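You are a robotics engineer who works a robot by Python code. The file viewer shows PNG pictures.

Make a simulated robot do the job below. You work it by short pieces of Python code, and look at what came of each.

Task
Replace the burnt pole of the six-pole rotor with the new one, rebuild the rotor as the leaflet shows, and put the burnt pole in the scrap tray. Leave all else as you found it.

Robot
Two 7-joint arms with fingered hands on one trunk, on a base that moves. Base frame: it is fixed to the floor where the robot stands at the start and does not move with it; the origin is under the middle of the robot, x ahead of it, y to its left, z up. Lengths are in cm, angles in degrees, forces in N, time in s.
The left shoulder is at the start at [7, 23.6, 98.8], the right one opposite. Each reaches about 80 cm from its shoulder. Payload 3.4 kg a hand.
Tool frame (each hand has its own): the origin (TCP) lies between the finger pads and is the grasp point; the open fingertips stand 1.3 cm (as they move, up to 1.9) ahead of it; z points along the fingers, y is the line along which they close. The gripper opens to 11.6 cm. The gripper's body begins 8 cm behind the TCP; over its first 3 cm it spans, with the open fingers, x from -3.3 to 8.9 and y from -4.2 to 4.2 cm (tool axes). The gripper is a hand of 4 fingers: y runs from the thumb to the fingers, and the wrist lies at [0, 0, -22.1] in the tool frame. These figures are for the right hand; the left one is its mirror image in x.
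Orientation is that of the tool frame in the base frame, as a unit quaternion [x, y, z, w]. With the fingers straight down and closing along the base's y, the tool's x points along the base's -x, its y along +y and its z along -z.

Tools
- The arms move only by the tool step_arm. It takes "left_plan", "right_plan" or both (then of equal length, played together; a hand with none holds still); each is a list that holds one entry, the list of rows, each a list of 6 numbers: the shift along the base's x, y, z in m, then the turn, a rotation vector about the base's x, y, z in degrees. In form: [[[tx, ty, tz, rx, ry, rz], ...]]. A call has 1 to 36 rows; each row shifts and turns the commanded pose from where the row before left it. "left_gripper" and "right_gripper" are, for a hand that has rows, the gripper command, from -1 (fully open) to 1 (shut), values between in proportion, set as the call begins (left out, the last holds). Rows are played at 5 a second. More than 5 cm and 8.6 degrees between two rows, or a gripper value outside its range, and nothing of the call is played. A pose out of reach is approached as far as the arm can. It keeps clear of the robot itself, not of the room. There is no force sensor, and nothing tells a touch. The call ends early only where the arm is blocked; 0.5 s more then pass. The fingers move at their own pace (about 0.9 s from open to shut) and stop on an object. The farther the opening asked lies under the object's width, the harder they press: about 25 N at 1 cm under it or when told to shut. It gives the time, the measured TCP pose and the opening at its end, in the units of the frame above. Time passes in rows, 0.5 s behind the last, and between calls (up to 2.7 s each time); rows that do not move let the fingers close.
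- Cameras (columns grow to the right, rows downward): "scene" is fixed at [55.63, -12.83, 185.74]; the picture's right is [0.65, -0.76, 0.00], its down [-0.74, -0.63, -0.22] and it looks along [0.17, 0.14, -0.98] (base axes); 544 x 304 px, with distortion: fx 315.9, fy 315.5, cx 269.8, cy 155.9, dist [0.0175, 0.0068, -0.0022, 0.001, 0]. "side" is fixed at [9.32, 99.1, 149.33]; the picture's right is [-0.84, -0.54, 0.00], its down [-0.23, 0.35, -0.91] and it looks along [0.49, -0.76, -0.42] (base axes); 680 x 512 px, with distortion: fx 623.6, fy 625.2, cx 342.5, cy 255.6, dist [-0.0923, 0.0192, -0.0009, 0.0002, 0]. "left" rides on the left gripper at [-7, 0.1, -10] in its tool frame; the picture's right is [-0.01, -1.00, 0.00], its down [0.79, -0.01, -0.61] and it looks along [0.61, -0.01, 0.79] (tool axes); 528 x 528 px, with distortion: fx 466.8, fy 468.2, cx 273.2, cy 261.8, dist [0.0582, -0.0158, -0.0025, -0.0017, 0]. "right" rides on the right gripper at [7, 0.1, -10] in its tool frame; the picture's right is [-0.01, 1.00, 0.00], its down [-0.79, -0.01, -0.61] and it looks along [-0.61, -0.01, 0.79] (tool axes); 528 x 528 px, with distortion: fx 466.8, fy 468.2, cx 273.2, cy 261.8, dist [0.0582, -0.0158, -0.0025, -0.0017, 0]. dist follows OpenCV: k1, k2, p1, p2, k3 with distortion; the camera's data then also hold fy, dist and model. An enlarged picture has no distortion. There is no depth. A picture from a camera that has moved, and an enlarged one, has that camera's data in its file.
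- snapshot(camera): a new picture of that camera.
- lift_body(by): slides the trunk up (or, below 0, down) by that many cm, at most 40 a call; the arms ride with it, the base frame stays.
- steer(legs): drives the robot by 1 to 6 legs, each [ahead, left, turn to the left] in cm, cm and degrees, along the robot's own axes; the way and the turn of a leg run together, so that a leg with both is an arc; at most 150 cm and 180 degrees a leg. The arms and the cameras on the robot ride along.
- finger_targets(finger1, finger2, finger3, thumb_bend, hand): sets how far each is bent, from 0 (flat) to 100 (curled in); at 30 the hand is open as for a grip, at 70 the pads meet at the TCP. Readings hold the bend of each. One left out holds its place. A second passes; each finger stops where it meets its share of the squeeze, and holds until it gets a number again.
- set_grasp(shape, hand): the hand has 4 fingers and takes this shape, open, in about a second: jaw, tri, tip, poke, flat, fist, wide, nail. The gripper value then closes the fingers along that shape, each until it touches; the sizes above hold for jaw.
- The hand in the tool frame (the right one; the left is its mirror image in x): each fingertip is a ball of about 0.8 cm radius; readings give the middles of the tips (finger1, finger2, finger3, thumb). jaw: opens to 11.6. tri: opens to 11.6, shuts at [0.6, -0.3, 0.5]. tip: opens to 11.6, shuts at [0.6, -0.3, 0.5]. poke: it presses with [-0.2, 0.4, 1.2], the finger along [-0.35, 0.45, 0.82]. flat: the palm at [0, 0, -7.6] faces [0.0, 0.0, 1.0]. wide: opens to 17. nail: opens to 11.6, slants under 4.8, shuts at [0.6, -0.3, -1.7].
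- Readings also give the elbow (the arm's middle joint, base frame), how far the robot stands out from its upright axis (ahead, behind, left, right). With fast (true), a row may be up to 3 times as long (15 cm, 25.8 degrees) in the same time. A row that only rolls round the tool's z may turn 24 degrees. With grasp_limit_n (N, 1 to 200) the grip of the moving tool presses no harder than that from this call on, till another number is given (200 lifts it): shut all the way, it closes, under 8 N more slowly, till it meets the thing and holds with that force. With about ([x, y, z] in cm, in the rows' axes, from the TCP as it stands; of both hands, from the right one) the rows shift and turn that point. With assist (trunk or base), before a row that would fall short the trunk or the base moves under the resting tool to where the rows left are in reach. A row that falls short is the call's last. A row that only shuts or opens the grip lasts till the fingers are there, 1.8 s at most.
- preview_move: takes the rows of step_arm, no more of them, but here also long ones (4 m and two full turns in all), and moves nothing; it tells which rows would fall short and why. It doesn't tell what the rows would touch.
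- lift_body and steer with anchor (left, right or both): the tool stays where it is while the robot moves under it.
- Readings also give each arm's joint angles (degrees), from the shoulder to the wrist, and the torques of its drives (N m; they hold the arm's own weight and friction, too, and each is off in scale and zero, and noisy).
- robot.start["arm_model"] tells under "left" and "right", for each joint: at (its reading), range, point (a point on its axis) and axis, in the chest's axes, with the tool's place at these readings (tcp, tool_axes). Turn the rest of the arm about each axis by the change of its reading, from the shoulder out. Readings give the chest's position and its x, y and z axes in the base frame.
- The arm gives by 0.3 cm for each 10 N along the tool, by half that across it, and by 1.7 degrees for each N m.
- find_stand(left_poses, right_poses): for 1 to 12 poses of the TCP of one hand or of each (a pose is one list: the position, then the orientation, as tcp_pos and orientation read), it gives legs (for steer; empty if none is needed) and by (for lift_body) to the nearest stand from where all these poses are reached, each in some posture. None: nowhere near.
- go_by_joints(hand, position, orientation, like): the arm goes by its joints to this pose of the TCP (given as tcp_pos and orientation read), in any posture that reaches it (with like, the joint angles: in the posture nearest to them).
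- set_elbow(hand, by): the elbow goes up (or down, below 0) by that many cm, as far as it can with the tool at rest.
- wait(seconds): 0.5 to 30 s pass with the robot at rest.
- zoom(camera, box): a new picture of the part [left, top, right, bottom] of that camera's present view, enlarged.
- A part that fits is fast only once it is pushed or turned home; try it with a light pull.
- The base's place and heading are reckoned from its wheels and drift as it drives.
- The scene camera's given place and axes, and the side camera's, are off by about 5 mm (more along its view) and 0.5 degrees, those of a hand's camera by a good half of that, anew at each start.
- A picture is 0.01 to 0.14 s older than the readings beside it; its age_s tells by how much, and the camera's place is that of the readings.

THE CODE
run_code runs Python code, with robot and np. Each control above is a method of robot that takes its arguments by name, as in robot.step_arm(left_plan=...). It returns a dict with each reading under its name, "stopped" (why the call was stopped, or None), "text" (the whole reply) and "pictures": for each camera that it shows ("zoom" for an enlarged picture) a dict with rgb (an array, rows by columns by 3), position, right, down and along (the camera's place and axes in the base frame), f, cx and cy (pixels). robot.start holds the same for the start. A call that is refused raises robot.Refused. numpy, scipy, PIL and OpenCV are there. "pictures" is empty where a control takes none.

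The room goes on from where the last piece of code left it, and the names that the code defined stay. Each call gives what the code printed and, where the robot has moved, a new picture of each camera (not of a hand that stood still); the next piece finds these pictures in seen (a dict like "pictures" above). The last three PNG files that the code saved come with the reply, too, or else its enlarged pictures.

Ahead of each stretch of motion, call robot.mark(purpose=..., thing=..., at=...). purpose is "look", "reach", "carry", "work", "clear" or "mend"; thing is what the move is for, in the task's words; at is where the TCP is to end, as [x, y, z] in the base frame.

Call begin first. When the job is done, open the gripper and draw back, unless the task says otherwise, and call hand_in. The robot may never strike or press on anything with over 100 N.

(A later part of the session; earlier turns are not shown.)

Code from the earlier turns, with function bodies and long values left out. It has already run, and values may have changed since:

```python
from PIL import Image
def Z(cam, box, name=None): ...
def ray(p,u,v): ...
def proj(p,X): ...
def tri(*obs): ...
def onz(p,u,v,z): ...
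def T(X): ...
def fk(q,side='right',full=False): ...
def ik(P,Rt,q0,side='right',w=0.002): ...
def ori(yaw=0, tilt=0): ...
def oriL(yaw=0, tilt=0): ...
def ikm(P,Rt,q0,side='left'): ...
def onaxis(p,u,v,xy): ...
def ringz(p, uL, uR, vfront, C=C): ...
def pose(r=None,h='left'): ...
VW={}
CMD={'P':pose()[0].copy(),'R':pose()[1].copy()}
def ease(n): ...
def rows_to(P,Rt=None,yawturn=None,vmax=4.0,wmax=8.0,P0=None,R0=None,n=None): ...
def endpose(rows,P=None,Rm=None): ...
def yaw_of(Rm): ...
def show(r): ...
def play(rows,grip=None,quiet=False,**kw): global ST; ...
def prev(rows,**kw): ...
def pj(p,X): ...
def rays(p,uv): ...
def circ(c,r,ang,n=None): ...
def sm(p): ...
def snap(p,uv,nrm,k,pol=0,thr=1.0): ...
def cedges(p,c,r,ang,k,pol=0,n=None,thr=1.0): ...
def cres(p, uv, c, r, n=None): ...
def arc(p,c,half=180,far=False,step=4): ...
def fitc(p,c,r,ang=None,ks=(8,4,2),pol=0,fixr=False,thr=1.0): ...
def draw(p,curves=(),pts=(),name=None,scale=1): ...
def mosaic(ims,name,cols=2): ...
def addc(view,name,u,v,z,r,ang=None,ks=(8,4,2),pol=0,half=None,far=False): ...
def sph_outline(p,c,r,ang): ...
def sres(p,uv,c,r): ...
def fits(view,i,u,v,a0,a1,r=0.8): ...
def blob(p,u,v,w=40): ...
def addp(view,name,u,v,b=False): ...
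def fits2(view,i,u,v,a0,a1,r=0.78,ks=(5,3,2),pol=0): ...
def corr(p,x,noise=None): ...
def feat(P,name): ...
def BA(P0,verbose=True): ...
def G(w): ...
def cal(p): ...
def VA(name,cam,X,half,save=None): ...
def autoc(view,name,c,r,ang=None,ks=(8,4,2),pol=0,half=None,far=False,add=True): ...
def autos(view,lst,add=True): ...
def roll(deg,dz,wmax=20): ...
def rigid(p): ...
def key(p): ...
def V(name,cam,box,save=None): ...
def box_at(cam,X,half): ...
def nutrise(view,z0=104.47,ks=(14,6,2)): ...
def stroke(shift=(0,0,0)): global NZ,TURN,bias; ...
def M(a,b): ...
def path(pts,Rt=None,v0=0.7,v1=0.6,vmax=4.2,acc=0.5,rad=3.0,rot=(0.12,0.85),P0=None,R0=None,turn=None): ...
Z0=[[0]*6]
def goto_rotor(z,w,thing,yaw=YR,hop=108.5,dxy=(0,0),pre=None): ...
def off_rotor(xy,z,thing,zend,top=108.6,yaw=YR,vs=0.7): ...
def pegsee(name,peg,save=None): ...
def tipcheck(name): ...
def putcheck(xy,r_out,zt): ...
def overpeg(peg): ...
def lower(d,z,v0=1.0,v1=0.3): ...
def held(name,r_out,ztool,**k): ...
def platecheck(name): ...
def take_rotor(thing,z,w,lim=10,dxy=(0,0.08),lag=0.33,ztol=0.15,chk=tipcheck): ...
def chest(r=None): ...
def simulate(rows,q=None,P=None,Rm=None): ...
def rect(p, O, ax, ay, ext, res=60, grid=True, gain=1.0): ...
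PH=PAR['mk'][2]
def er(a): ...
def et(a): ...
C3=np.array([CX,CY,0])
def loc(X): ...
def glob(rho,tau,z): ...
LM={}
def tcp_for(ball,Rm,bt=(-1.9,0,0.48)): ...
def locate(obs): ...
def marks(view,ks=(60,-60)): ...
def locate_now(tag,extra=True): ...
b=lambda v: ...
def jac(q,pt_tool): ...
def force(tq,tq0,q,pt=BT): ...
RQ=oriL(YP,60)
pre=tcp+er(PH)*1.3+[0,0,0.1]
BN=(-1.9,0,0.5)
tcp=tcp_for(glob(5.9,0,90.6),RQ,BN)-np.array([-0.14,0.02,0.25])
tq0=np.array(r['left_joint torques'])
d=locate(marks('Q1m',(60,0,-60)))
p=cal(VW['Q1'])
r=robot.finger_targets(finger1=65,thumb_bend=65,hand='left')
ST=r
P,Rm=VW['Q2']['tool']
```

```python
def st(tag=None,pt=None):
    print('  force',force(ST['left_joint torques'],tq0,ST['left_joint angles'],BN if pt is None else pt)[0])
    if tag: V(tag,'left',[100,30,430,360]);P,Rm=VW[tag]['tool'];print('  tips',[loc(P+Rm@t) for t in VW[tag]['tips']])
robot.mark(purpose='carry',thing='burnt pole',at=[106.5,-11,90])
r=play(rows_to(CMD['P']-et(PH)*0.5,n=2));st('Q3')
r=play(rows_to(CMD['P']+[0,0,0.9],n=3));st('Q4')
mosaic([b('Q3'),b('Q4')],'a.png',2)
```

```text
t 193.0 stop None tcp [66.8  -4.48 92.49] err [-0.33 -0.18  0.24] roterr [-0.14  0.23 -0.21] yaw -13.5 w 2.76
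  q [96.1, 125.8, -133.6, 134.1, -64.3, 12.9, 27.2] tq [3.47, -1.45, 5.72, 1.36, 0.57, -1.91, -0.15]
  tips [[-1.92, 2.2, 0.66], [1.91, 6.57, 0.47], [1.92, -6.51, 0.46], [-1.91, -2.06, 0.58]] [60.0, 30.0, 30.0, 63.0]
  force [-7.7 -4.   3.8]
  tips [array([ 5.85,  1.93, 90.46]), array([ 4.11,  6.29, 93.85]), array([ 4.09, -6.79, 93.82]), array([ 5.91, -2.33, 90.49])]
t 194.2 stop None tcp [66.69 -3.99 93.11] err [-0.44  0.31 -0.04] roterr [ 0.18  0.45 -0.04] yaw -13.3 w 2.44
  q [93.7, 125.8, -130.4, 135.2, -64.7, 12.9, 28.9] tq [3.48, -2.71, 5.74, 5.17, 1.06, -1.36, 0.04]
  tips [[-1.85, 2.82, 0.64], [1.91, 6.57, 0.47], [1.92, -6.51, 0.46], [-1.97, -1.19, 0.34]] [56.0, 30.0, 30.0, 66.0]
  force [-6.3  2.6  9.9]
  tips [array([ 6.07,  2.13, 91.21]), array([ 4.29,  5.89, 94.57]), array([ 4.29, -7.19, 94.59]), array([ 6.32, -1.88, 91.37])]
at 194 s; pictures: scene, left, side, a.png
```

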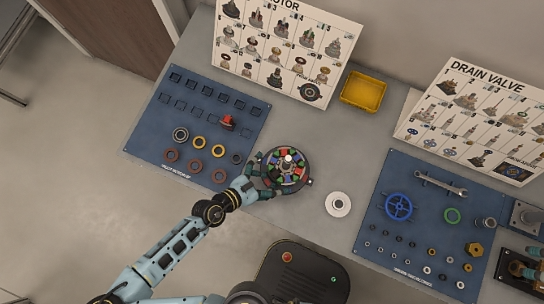

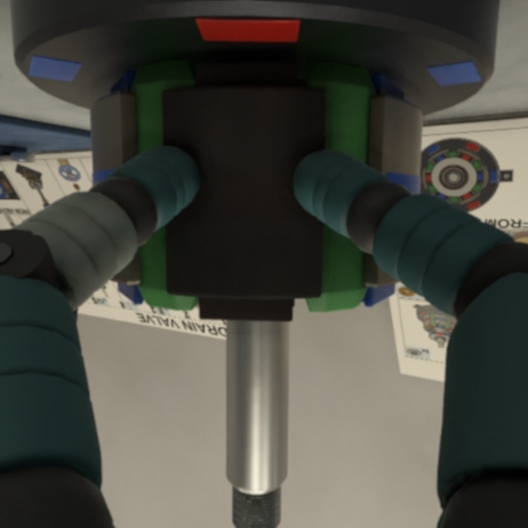

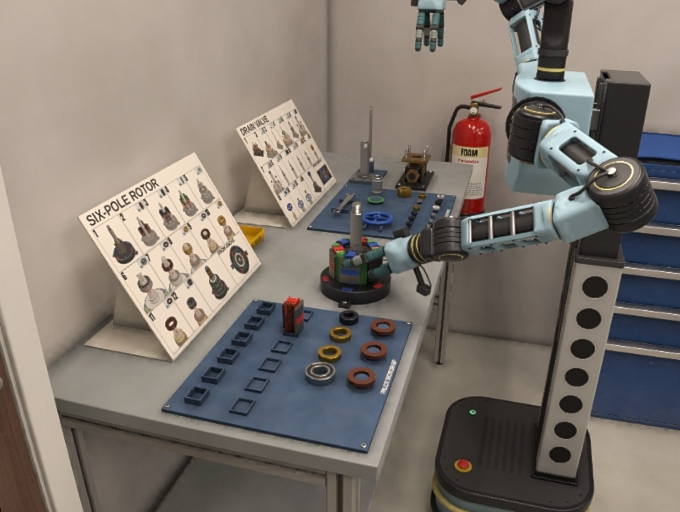

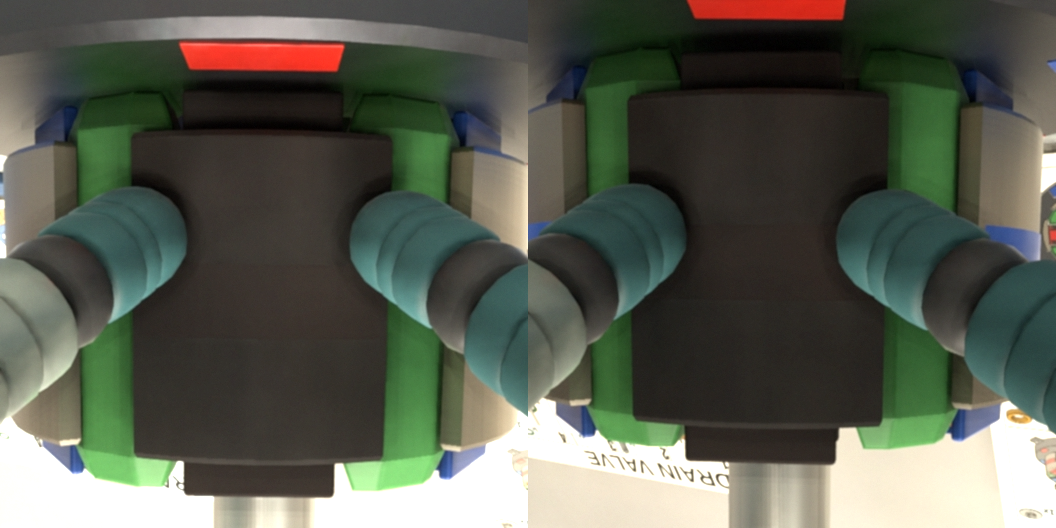

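```python
V('Q5','left',[100,0,430,330]);V('Q5m','left',[20,0,508,488])
r=robot.snapshot(camera='side')
def selfloc(v):
    # align by the neighbouring blue shoes is not needed: use the base marks
    return locate(marks(v,(60,0,-60)))
d5=selfloc('Q5m');d1=selfloc('Q1m')
ims=[]
for v,d in (('Q1',d1),('Q5',d5)):
    p=cal(VW[v]);p['position']=p['position']+d
    ims.append(rect(p,glob(5.05,0,0),-et(PH),[0,0,1],(-4.3,4.3,87.4,95.8),61,gain=2.0))
mosaic(ims,'a.png',2)
VA('S','side',C3+er(PH)*3+[0,0,92],43,'b.png');VA('C','scene',C3+er(PH)*2+[0,0,95],26,'c.png');
```

```text
offset [ 0.041 -0.024 -0.001] res [ 0.4  0.5 -0.4 -0.5  0.2  0.1]
offset [ 0.031 -0.017  0.045] res [ 0.1  0.5 -0.1 -0.3  0.  -0.1]
at 194 s; pictures: a.png, b.png, c.png
```

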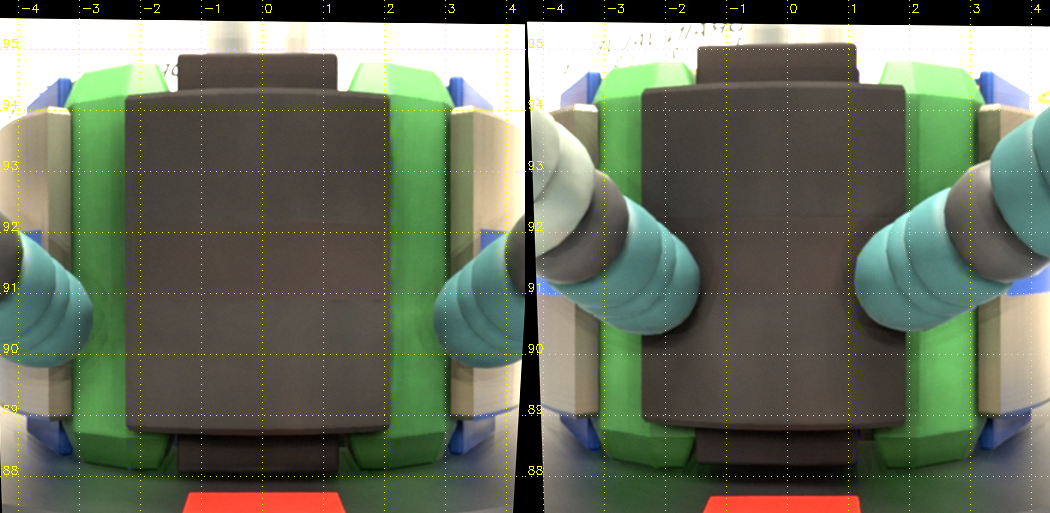

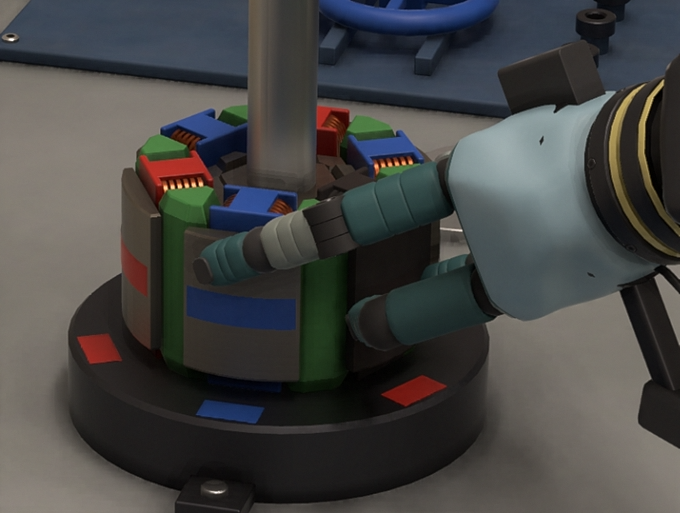

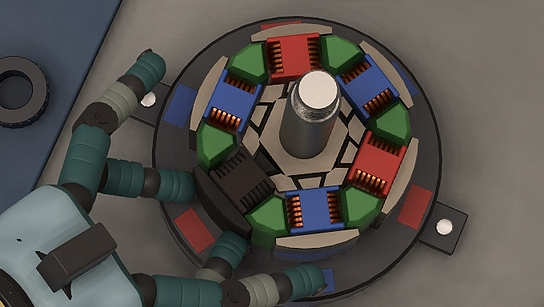

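```python
robot.mark(purpose='mend',thing='burnt pole',at=list(tcp_for(glob(6.2,0,90.5),RQ,BN)))
tcp=tcp_for(glob(6.9,0.02,90.3),RQ,BN)
r=play(rows_to(tcp,n=3)+Z0*4)
tq0=np.array(r['left_joint torques'])
V('Q6m','left',[20,0,508,488]);d=locate(marks('Q6m',(60,0,-60)));P,Rm=VW['Q6m']['tool']
print('tips',[loc(P+d+Rm@t) for t in VW['Q6m']['tips']],'cmd',loc(CMD['P']+CMD['R']@BN))
def face(v,d):
    p=cal(VW[v]);p['position']=p['position']+d
    return rect(p,glob(5.05,0,0),-et(PH),[0,0,1],(-4.3,4.3,87.4,95.8),61,gain=2.0)
V('Q6','left',[100,0,450,350]);mosaic([face('Q1',d1),face('Q6',d)],'a.png',2)
```

```text
t 195.6 stop None tcp [65.87 -4.63 92.48] err [-0.03 -0.07  0.28] roterr [-0.12 -0.13  0.37] yaw -12.9 w 1.83
  q [96.6, 129.4, -134.5, 135.1, -63.3, 14.5, 23.9] tq [-0.95, -1.58, 3.11, 0.45, 0.27, -0.44, -0.14]
  tips [[-1.87, 1.74, 0.58], [1.91, 6.57, 0.47], [1.92, -6.51, 0.46], [-1.72, -1.67, 0.52]] [63.0, 30.0, 30.0, 65.0]
offset [-0.018 -0.03  -0.067] res [-0.3  0.4  0.5 -0.2 -0.3 -0.1]
tips [array([ 6.76,  1.79, 90.47]), array([ 4.94,  6.6 , 93.83]), array([ 5.02, -6.48, 93.81]), array([ 6.84, -1.62, 90.49])] cmd [6.90e+00 2.00e-02 9.03e+01]
at 196 s; pictures: scene, left, side, a.png
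```

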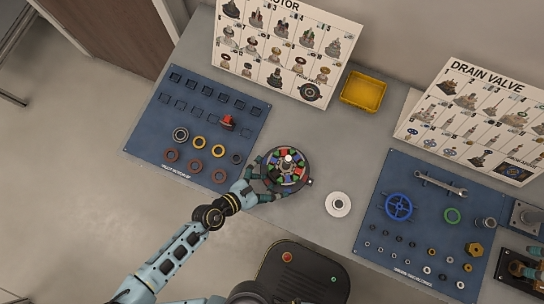

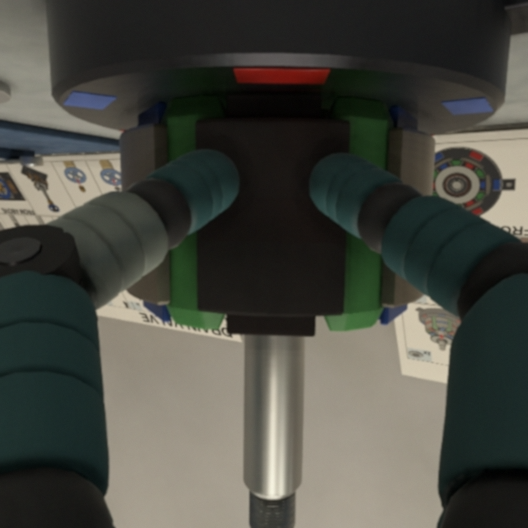

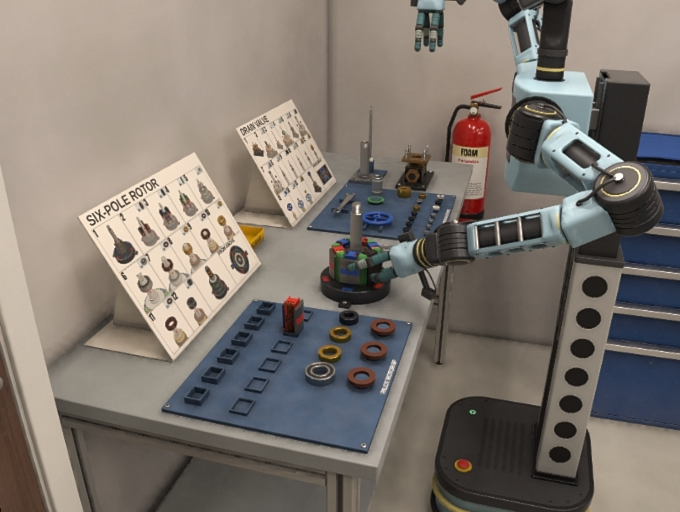

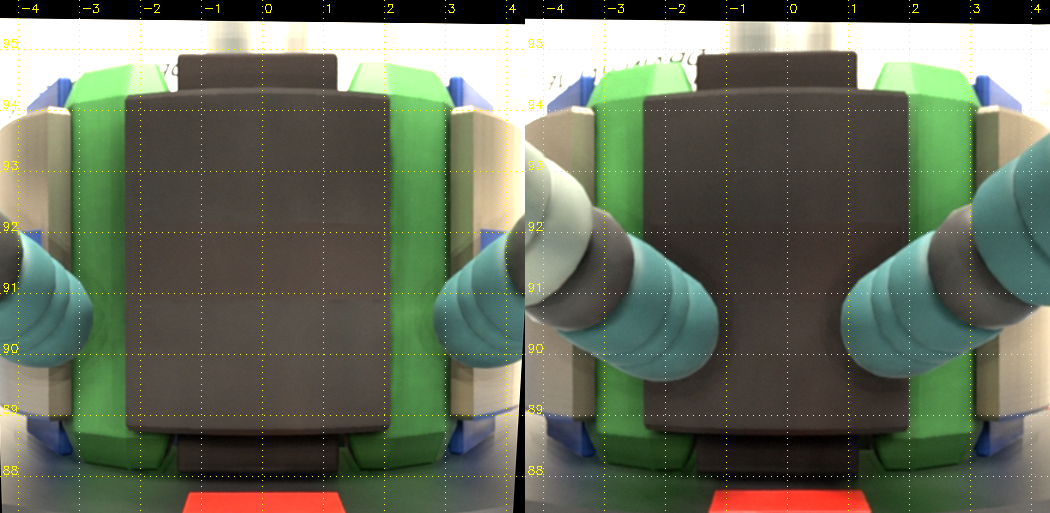

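```python
r=play(rows_to(tcp_for(glob(5.8,-0.03,90.25),RQ,BN),n=4));st('Q7')
V('Q7m','left',[20,0,508,488]);d=locate(marks('Q7m',(60,0,-60)));mosaic([face('Q7',d)],'a.png',1)
```

```text
t 196.9 stop None tcp [66.26 -4.67 92.5 ] err [-0.72  0.09  0.35] roterr [-0.17  0.13  0.05] yaw -13.2 w 1.66
  q [95.1, 126.4, -133.4, 134.9, -63.8, 12.5, 26.2] tq [2.24, -3.16, 4.93, 2.3, 0.54, -1.6, -0.06]
  tips [[-1.87, 1.74, 0.58], [1.91, 6.57, 0.47], [1.92, -6.51, 0.46], [-1.95, -1.45, 0.43]] [64.0, 30.0, 30.0, 65.0]
  force [-9.6 -1.6  1.4]
  tips [array([ 6.42,  1.79, 90.55]), array([ 4.6,  6.6, 93.9]), array([ 4.62, -6.48, 93.87]), array([ 6.55, -1.4 , 90.61])]
offset [ 0.008  0.021 -0.041] res [ 0.1  0.3 -0.2 -0.1  0.1 -0.2]
at 197 s; pictures: scene, right, left, side, a.png
```

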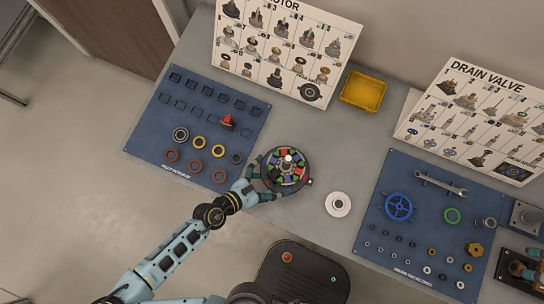

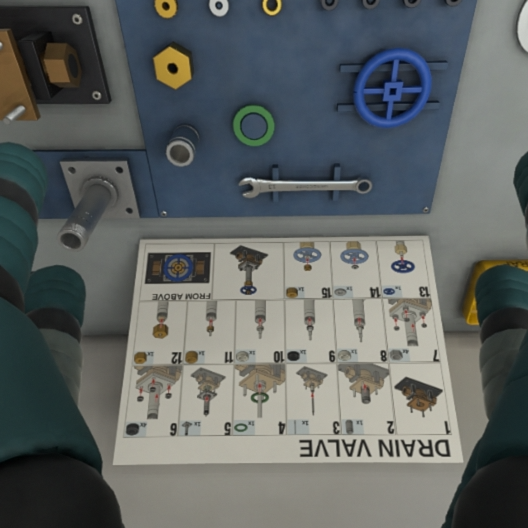

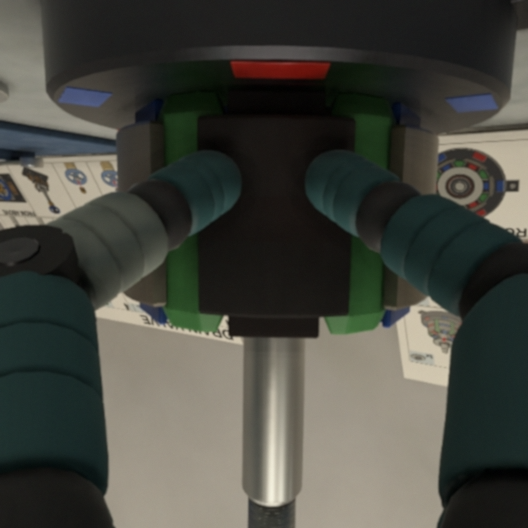

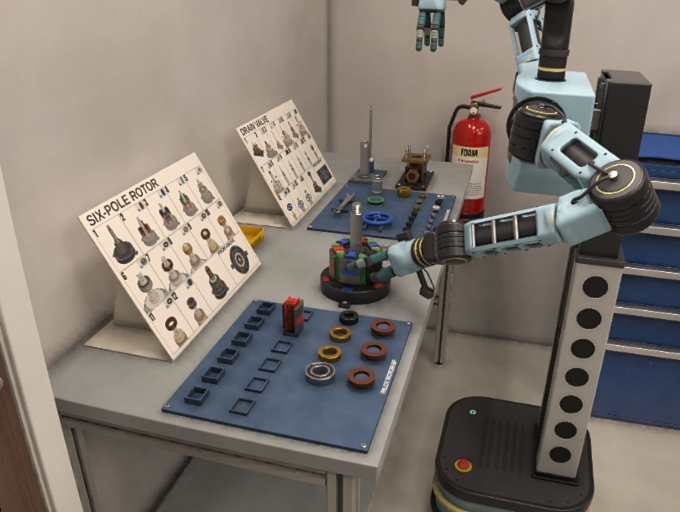

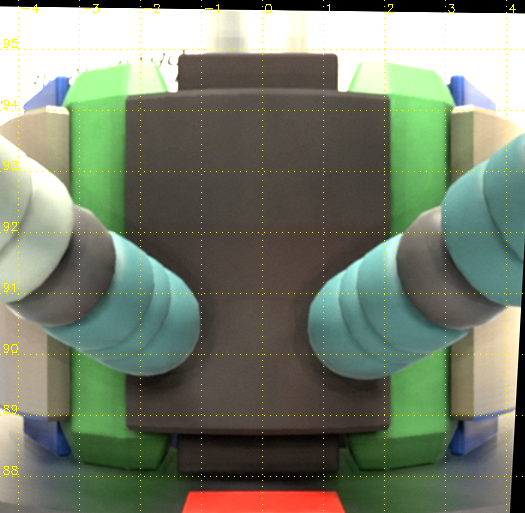

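```python
def trunk(by):
    global ST
    z0=ST['chest position'][2];r=robot.lift_body(by=by);ST=r;CMD['P']=CMD['P']+[0,0,by];show(r);print('  chest',r['chest position']);return r
robot.mark(purpose='carry',thing='burnt pole',at=[106.5,-11,90])
r=trunk(1.2);st('Q8')
V('Q8m','left',[20,0,508,488]);d=locate(marks('Q8m',(60,0,-60)));mosaic([face('Q8m',d)],'a.png',1)
```

```text
t 197.8 stop None tcp [66.23 -4.74 93.33] err [-0.75  0.02 -0.02] roterr [-0.13  0.48  0.04] yaw -13.2 w 2.1
  q [95.0, 126.3, -133.4, 134.9, -64.8, 12.3, 27.3] tq [3.89, -2.82, 6.58, 4.31, 0.67, -1.96, -0.06]
  tips [[-1.86, 1.83, 0.52], [1.91, 6.57, 0.47], [1.92, -6.51, 0.46], [-1.82, -1.76, 0.46]] [63.0, 30.0, 30.0, 64.0]
  chest [40.33, -45.25, 121.8]
  force [-6.9 -0.4  9.9]
  tips [array([ 6.46,  1.84, 91.45]), array([ 4.57,  6.56, 94.77]), array([ 4.6 , -6.52, 94.72]), array([ 6.52, -1.75, 91.46])]
offset [0.002 0.036 0.047] res [ 0.3  0.2 -0.3 -0.4  0.1  0.3]
at 198 s; pictures: scene, right, left, side, a.png
```

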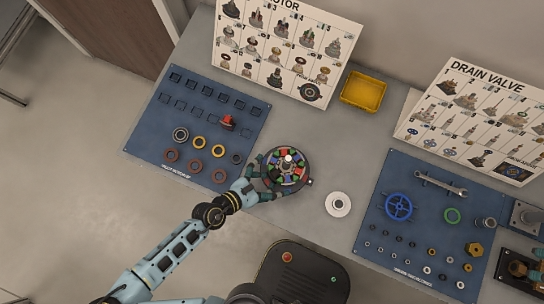

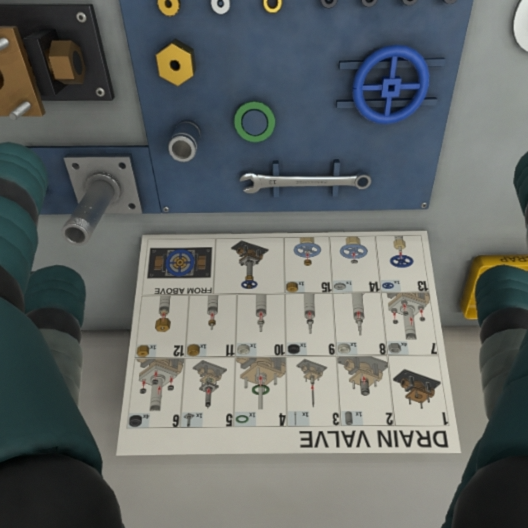

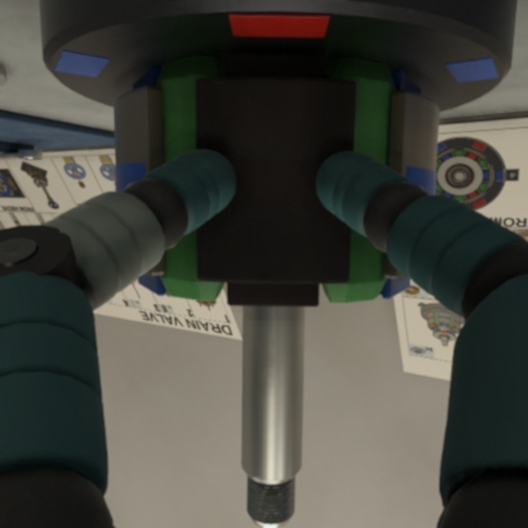

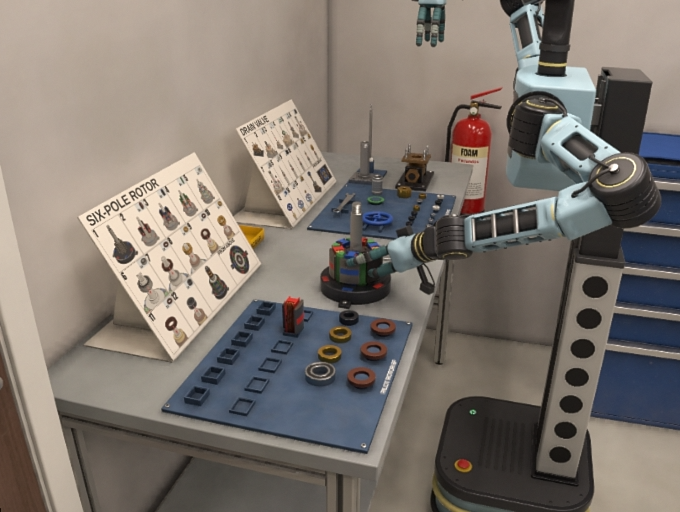

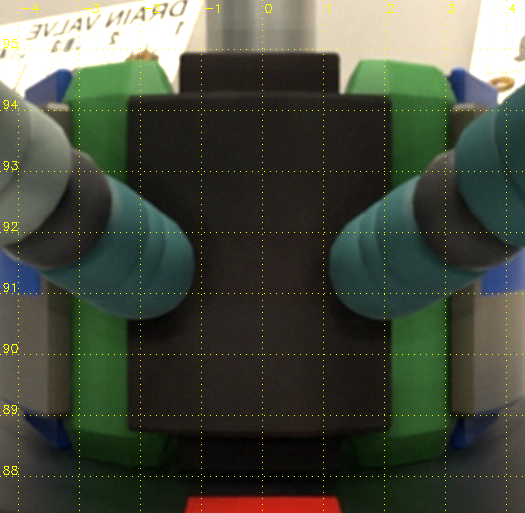

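```python
robot.mark(purpose='mend',thing='burnt pole',at=list(tcp_for(glob(6.3,0,89.4),RQ,BN)))
a=tcp_for(glob(6.9,-0.03,91.3),RQ,BN);b_=tcp_for(glob(6.9,-0.03,89.1),RQ,BN);c_=tcp_for(glob(4.9,-0.03,89.0),RQ,BN)
r=play(path([a,b_],v0=0.5,v1=0.5,acc=0.3,rad=0.4));tq0=np.array(r['left_joint torques']);print(r['chest position']);st('Q9')
r=play(rows_to(c_,n=6));st('Q9');print(r['chest position'])
V('Q9m','left',[20,0,508,488]);d=locate(marks('Q9m',(60,-60)));VA('S','side',C3+er(PH)*9+[0,0,90],50)
mosaic([face('Q9m',d*0),VW['S']['rgb'][:528,-604:-76]],'a.png',2)
```

```text
t 199.4 stop None tcp [65.87 -4.41 91.23] err [-0.04  0.1   0.23] roterr [-0.15 -0.03  0.2 ] yaw -13.1 w 1.47
  q [102.0, 129.5, -141.4, 131.5, -62.3, 14.6, 19.2] tq [-0.23, -1.62, 2.92, 0.86, 0.33, -0.42, -0.16]
  tips [[-1.92, 1.39, 0.5], [1.91, 6.57, 0.47], [1.92, -6.51, 0.46], [-1.9, -1.5, 0.49]] [65.0, 30.0, 30.0, 65.0]
[40.57, -45.31, 121.79]
  force [0. 0. 0.]
  tips [array([ 6.87,  1.34, 89.28]), array([ 4.98,  6.5 , 92.6 ]), array([ 5.04, -6.57, 92.57]), array([ 6.89, -1.55, 89.28])]
t 200.9 stop None tcp [66.18 -4.79 91.1 ] err [-1.68  0.18  0.2 ] roterr [-0.16  0.74  0.14] yaw -13.1 w 1.4
  q [98.8, 123.3, -140.3, 131.6, -63.1, 9.6, 23.5] tq [7.22, -6.34, 6.4, 5.94, 0.53, -2.16, -0.22]
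  tips [[-1.89, 1.43, 0.4], [1.91, 6.57, 0.47], [1.92, -6.51, 0.46], [-1.91, -1.47, 0.43]] [66.0, 30.0, 30.0, 64.0]
  force [-27.2  -1.7  -1.9]
  tips [array([ 6.53,  1.55, 89.25]), array([ 4.51,  6.66, 92.51]), array([ 4.57, -6.42, 92.44]), array([ 6.52, -1.35, 89.22])]
[39.9, -45.19, 121.77]
offset [-0.087  0.034 -0.041] res [ 0.  -0.1 -0.   0.1]
at 201 s; pictures: scene, right, left, side, a.png
```

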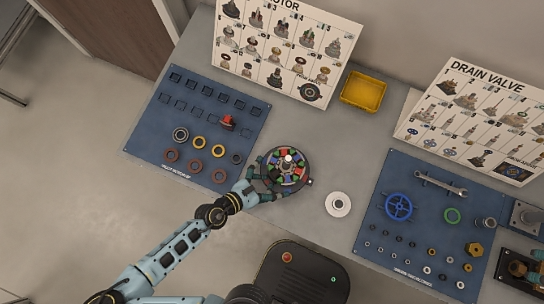

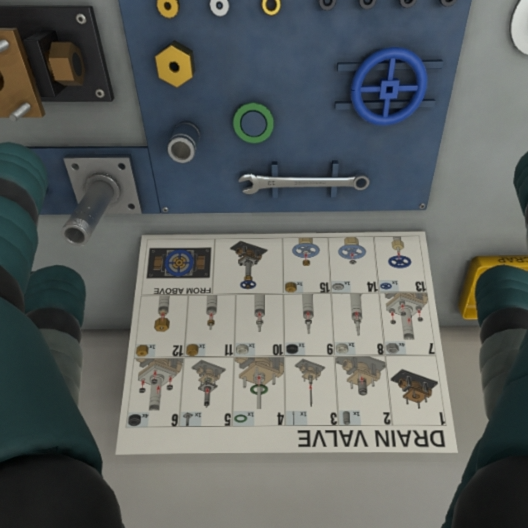

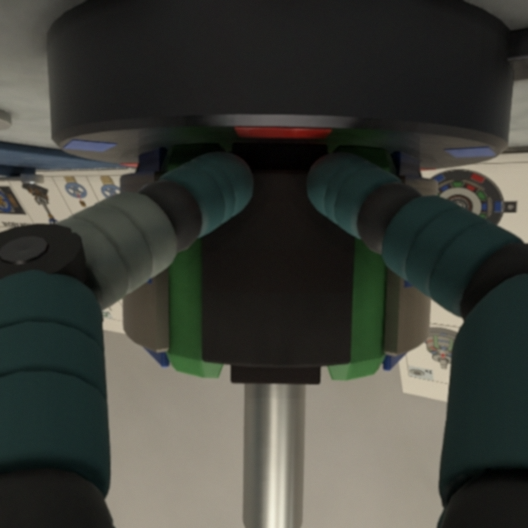

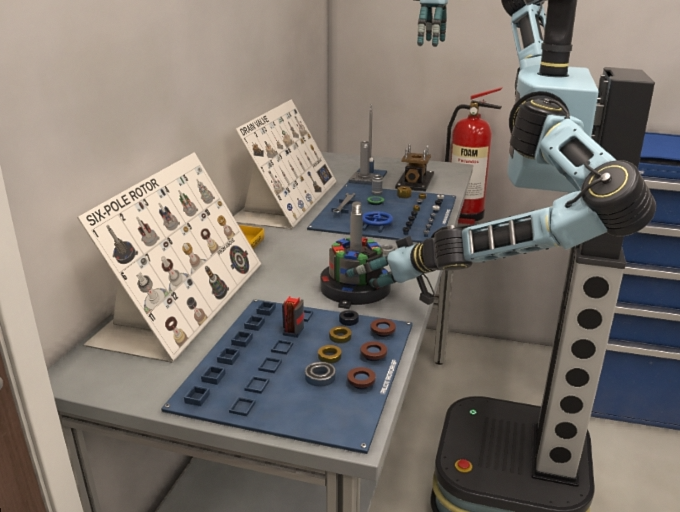

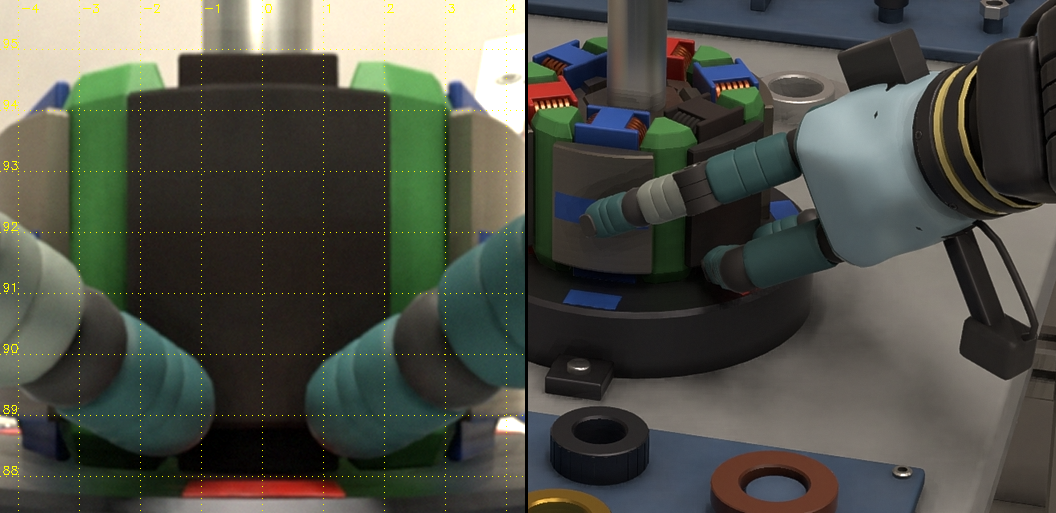

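```python
robot.mark(purpose='carry',thing='burnt pole',at=[106.5,-11,90])
r=trunk(1.6);st('Q10')
V('Q10m','left',[20,0,508,488]);VA('S','side',C3+er(PH)*6+[0,0,92],43)
mosaic([face('Q10m',d*0),VW['S']['rgb'][:528,-604:-76]],'a.png',2)
```

```text
t 201.9 stop None tcp [66.25 -4.68 92.07] err [-1.61  0.29 -0.43] roterr [-0.11  1.15  0.14] yaw -13.1 w 1.93
  q [99.4, 122.7, -141.6, 130.9, -63.6, 9.1, 23.6] tq [10.98, -7.13, 10.28, 9.49, 1.09, -3.17, -0.05]
  tips [[-1.83, 1.69, 0.46], [1.91, 6.57, 0.47], [1.92, -6.51, 0.46], [-1.87, -1.76, 0.54]] [64.0, 30.0, 30.0, 64.0]
  chest [39.95, -45.16, 123.62]
  force [-29.6  -1.6   9.2]
  tips [array([ 6.56,  1.74, 90.28]), array([ 4.58,  6.59, 93.57]), array([ 4.61, -6.49, 93.48]), array([ 6.5 , -1.71, 90.22])]
at 202 s; pictures: scene, right, left, side, a.png
```

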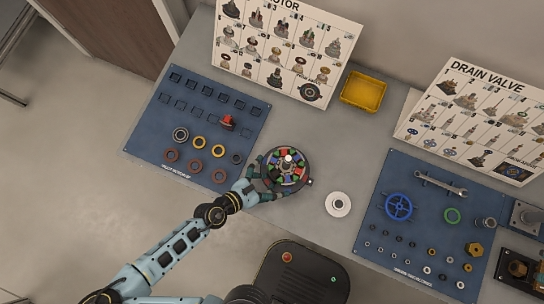

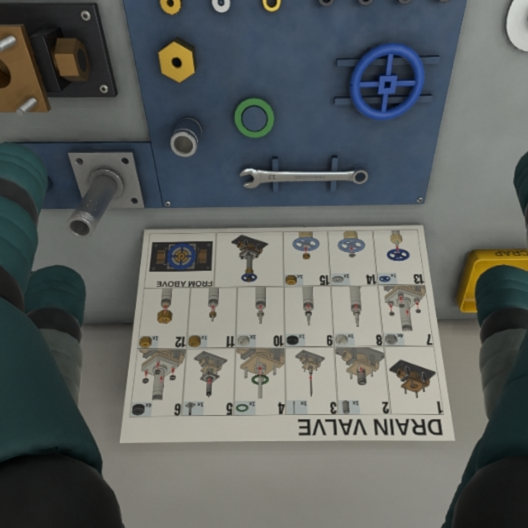

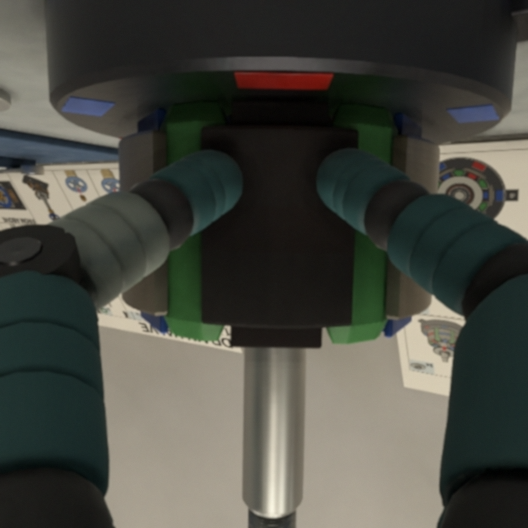

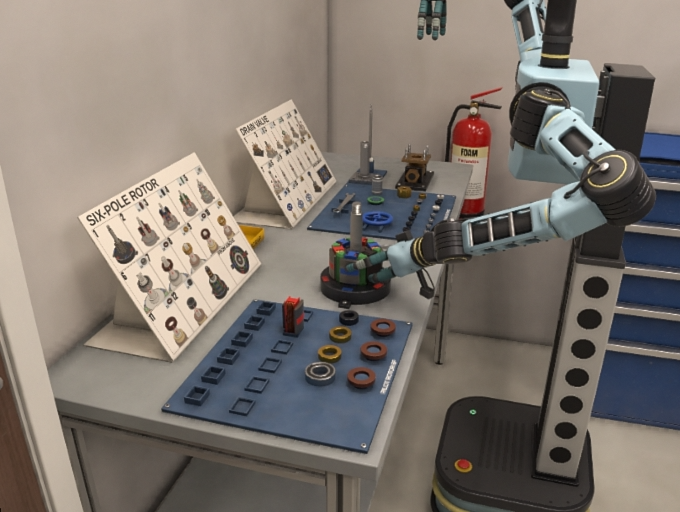

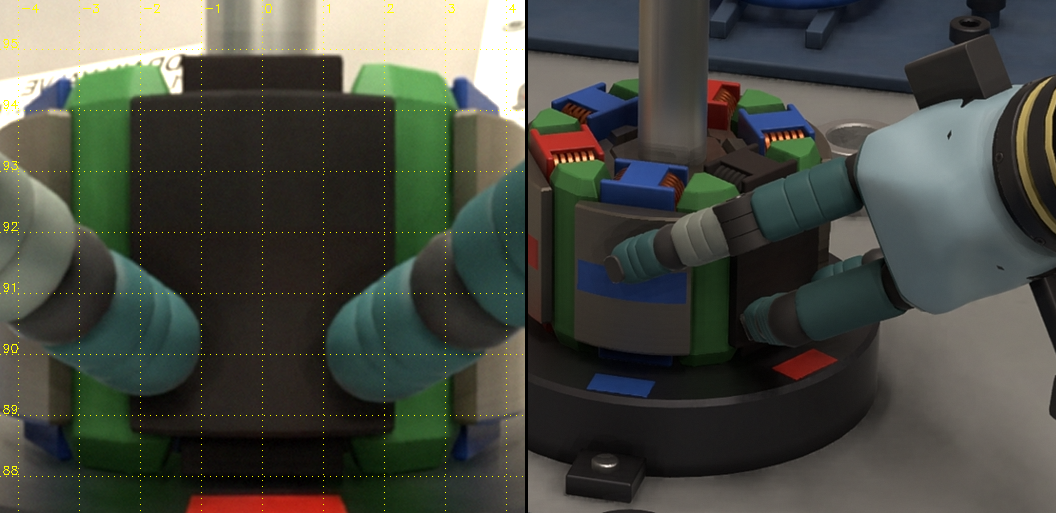

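```python
robot.mark(purpose='mend',thing='burnt pole',at=list(tcp_for(glob(6.3,0,88.85),RQ,BN)))
z_now=loc(CMD['P']+CMD['R']@BN)[2]
a=tcp_for(glob(7.0,-0.03,z_now-0.3),RQ,BN);b_=tcp_for(glob(7.0,0.0,88.62),RQ,BN)
r=play(path([a,b_],v0=0.7,v1=0.3,acc=0.3,rad=0.3));tq0=np.array(r['left_joint torques']);st('Q11')
V('Q11n','left',[170,120,390,340]);VA('S','side',C3+er(PH)*7+[0,0,90],43,'b.png')
Image.fromarray(np.clip(VW['Q11n']['rgb']*2.5,0,255).astype(np.uint8)).save('a.png')
```

```text
t 203.7 stop None tcp [65.65 -4.69 90.69] err [-0.15 -0.17  0.17] roterr [-0.18 -0.28  0.21] yaw -13.1 w 1.21
  q [103.8, 127.0, -147.0, 128.0, -49.8, 11.8, 4.7] tq [-1.87, -2.5, 2.83, 0.01, 0.19, -0.22, -0.2]
  tips [[-1.95, 1.25, 0.45], [1.91, 6.57, 0.47], [1.92, -6.51, 0.46], [-1.82, -1.54, 0.48]] [67.0, 30.0, 30.0, 65.0]
  force [0. 0. 0.]
  tips [array([ 7.06,  1.4 , 88.86]), array([ 5.13,  6.7 , 92.16]), array([ 5.19, -6.38, 92.14]), array([ 7.04, -1.39, 88.84])]
at 204 s; pictures: scene, right, left, side, b.png, a.png
```

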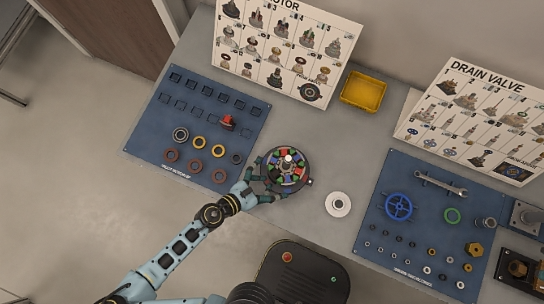

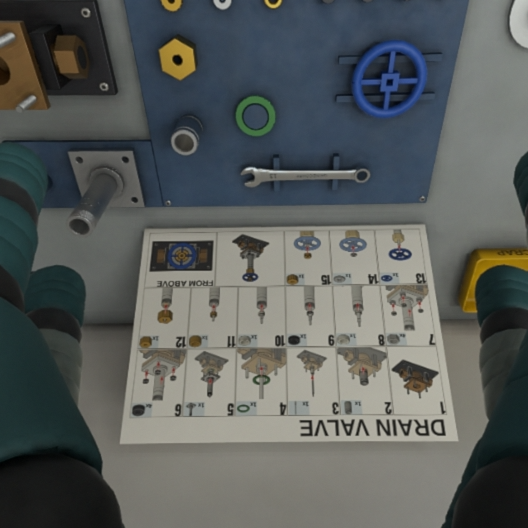

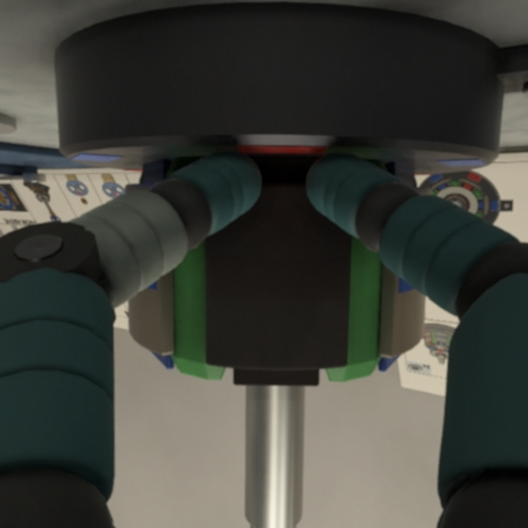

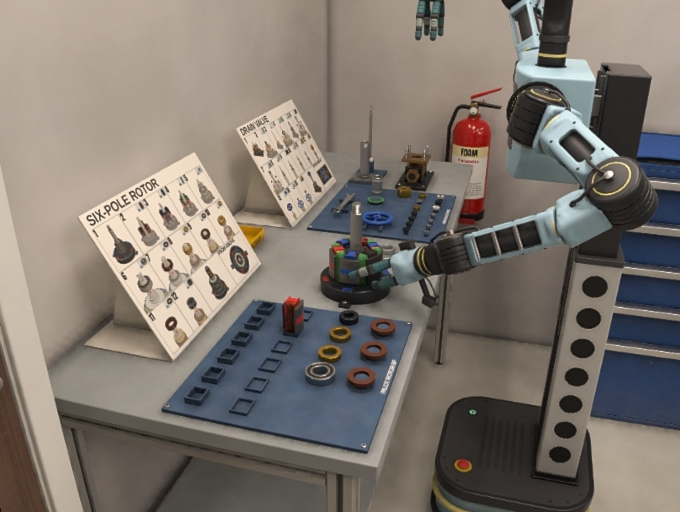

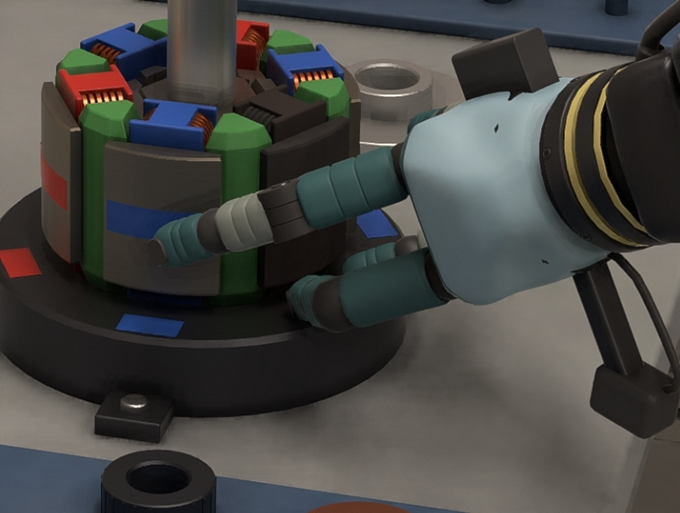

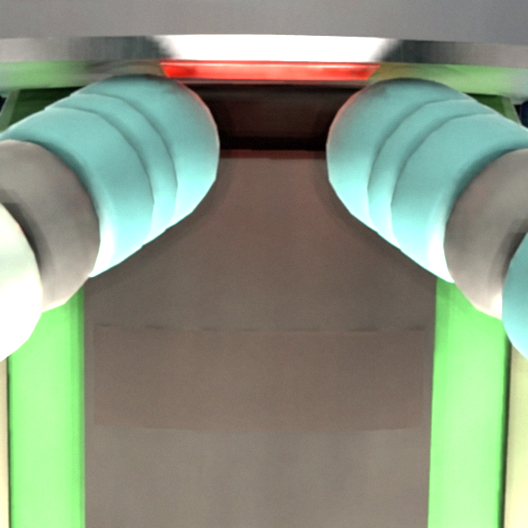

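```python
r=play(rows_to(tcp_for(glob(5.75,0.0,88.5),RQ,BN),n=5));st('Q12')
V('Q12n','left',[170,120,390,340]);VA('S','side',C3+er(PH)*7+[0,0,90],43)
mosaic([np.clip(VW['Q12n']['rgb']*2.5,0,255).astype(np.uint8),VW['S']['rgb'][:528,-604:-76]],'a.png',2)
```

```text
t 205.4 stop None tcp [66.44 -4.79 90.77] err [-0.58  0.01  0.37] roterr [ 0.17 -0.07  0.12] yaw -13.2 w 1.11
  q [101.4, 121.5, -146.5, 127.7, -36.2, 7.6, -6.1] tq [0.27, -2.64, 2.37, 0.74, 0.23, -0.22, -0.04]
  tips [[-1.95, 1.25, 0.45], [1.91, 6.57, 0.47], [1.92, -6.51, 0.46], [-1.88, -1.41, 0.44]] [67.0, 30.0, 30.0, 65.0]
  force [-5.9 -0.3 -2.1]
  tips [array([ 6.32,  1.32, 88.9 ]), array([ 4.39,  6.63, 92.17]), array([ 4.44, -6.44, 92.19]), array([ 6.34, -1.34, 88.91])]
at 205 s; pictures: scene, right, left, side, a.png
```

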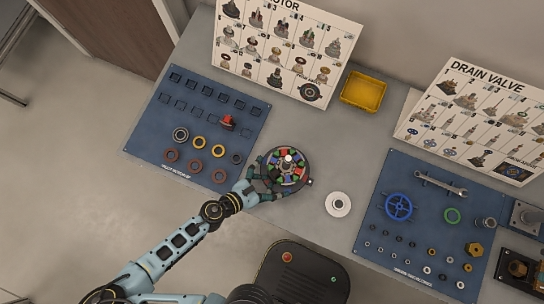

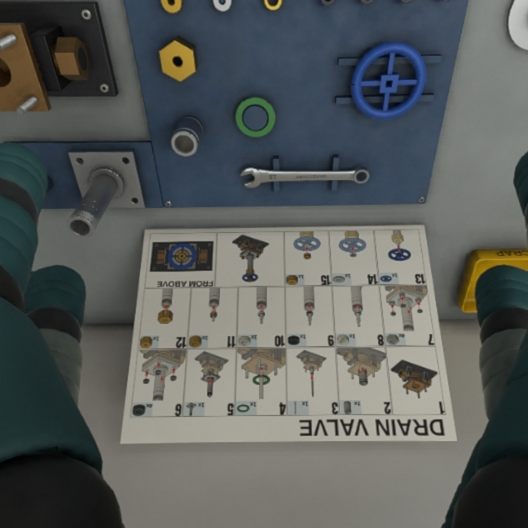

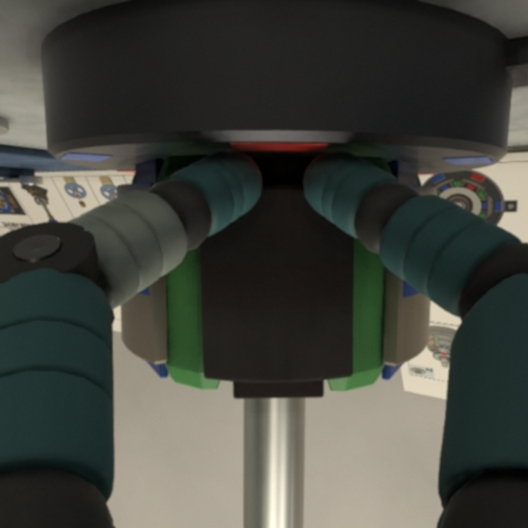

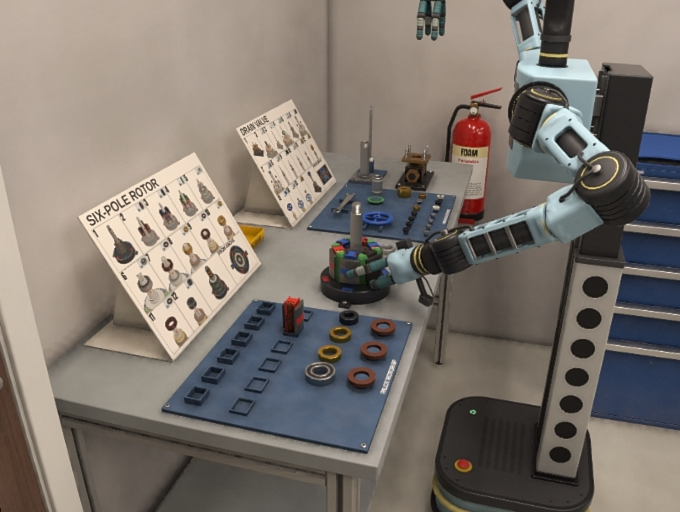

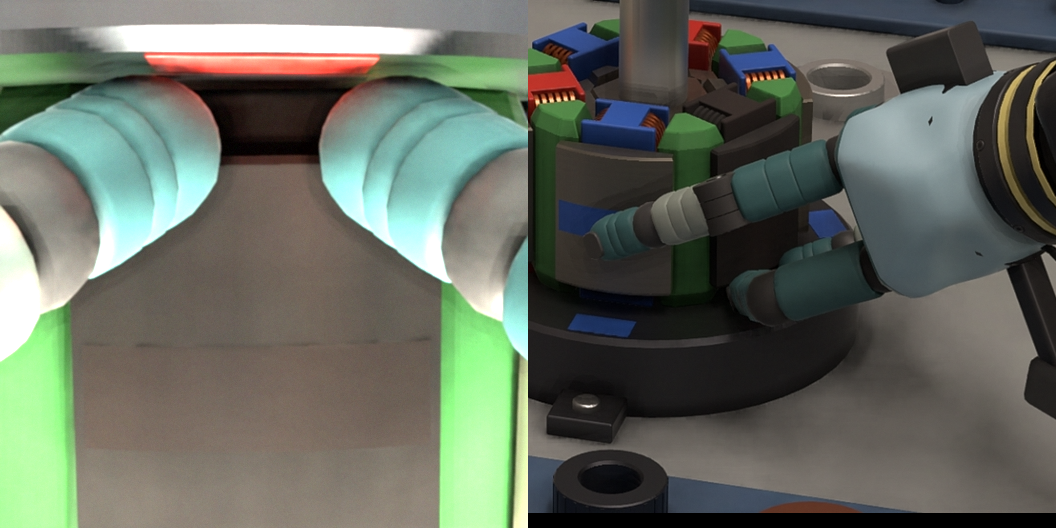

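```python
robot.mark(purpose='carry',thing='burnt pole',at=[106.5,-11,90])
r=trunk(1.6);st('Q13')
V('Q13m','left',[20,0,508,488]);VA('S','side',C3+er(PH)*6+[0,0,92],43)
def face(v,d=np.zeros(3),z0=87.4):
    p=cal(VW[v]);p['position']=p['position']+d
    return rect(p,glob(5.05,0,0),-et(PH),[0,0,1],(-5.2,5.2,z0,z0+10.4),50,gain=2.0)
mosaic([face('Q13m'),VW['S']['rgb'][:528,-604:-76]],'a.png',2)
```

```text
t 206.5 stop None tcp [66.51 -4.67 91.88] err [-0.51  0.13 -0.12] roterr [0.11 0.35 0.07] yaw -13.2 w 1.49
  q [100.5, 120.6, -146.2, 127.5, -30.1, 7.1, -11.6] tq [4.98, -2.55, 6.72, 3.72, 0.61, 0.17, 0.0]
  tips [[-1.87, 1.2, 0.53], [1.91, 6.57, 0.47], [1.92, -6.51, 0.46], [-1.91, -1.62, 0.45]] [66.0, 30.0, 30.0, 64.0]
  chest [40.44, -45.17, 125.09]
  force [-6.6 -2.  11.4]
  tips [array([ 6.24,  1.11, 89.94]), array([ 4.35,  6.48, 93.25]), array([ 4.4 , -6.6 , 93.26]), array([ 6.31, -1.71, 89.98])]
at 206 s; pictures: scene, right, left, side, a.png
```

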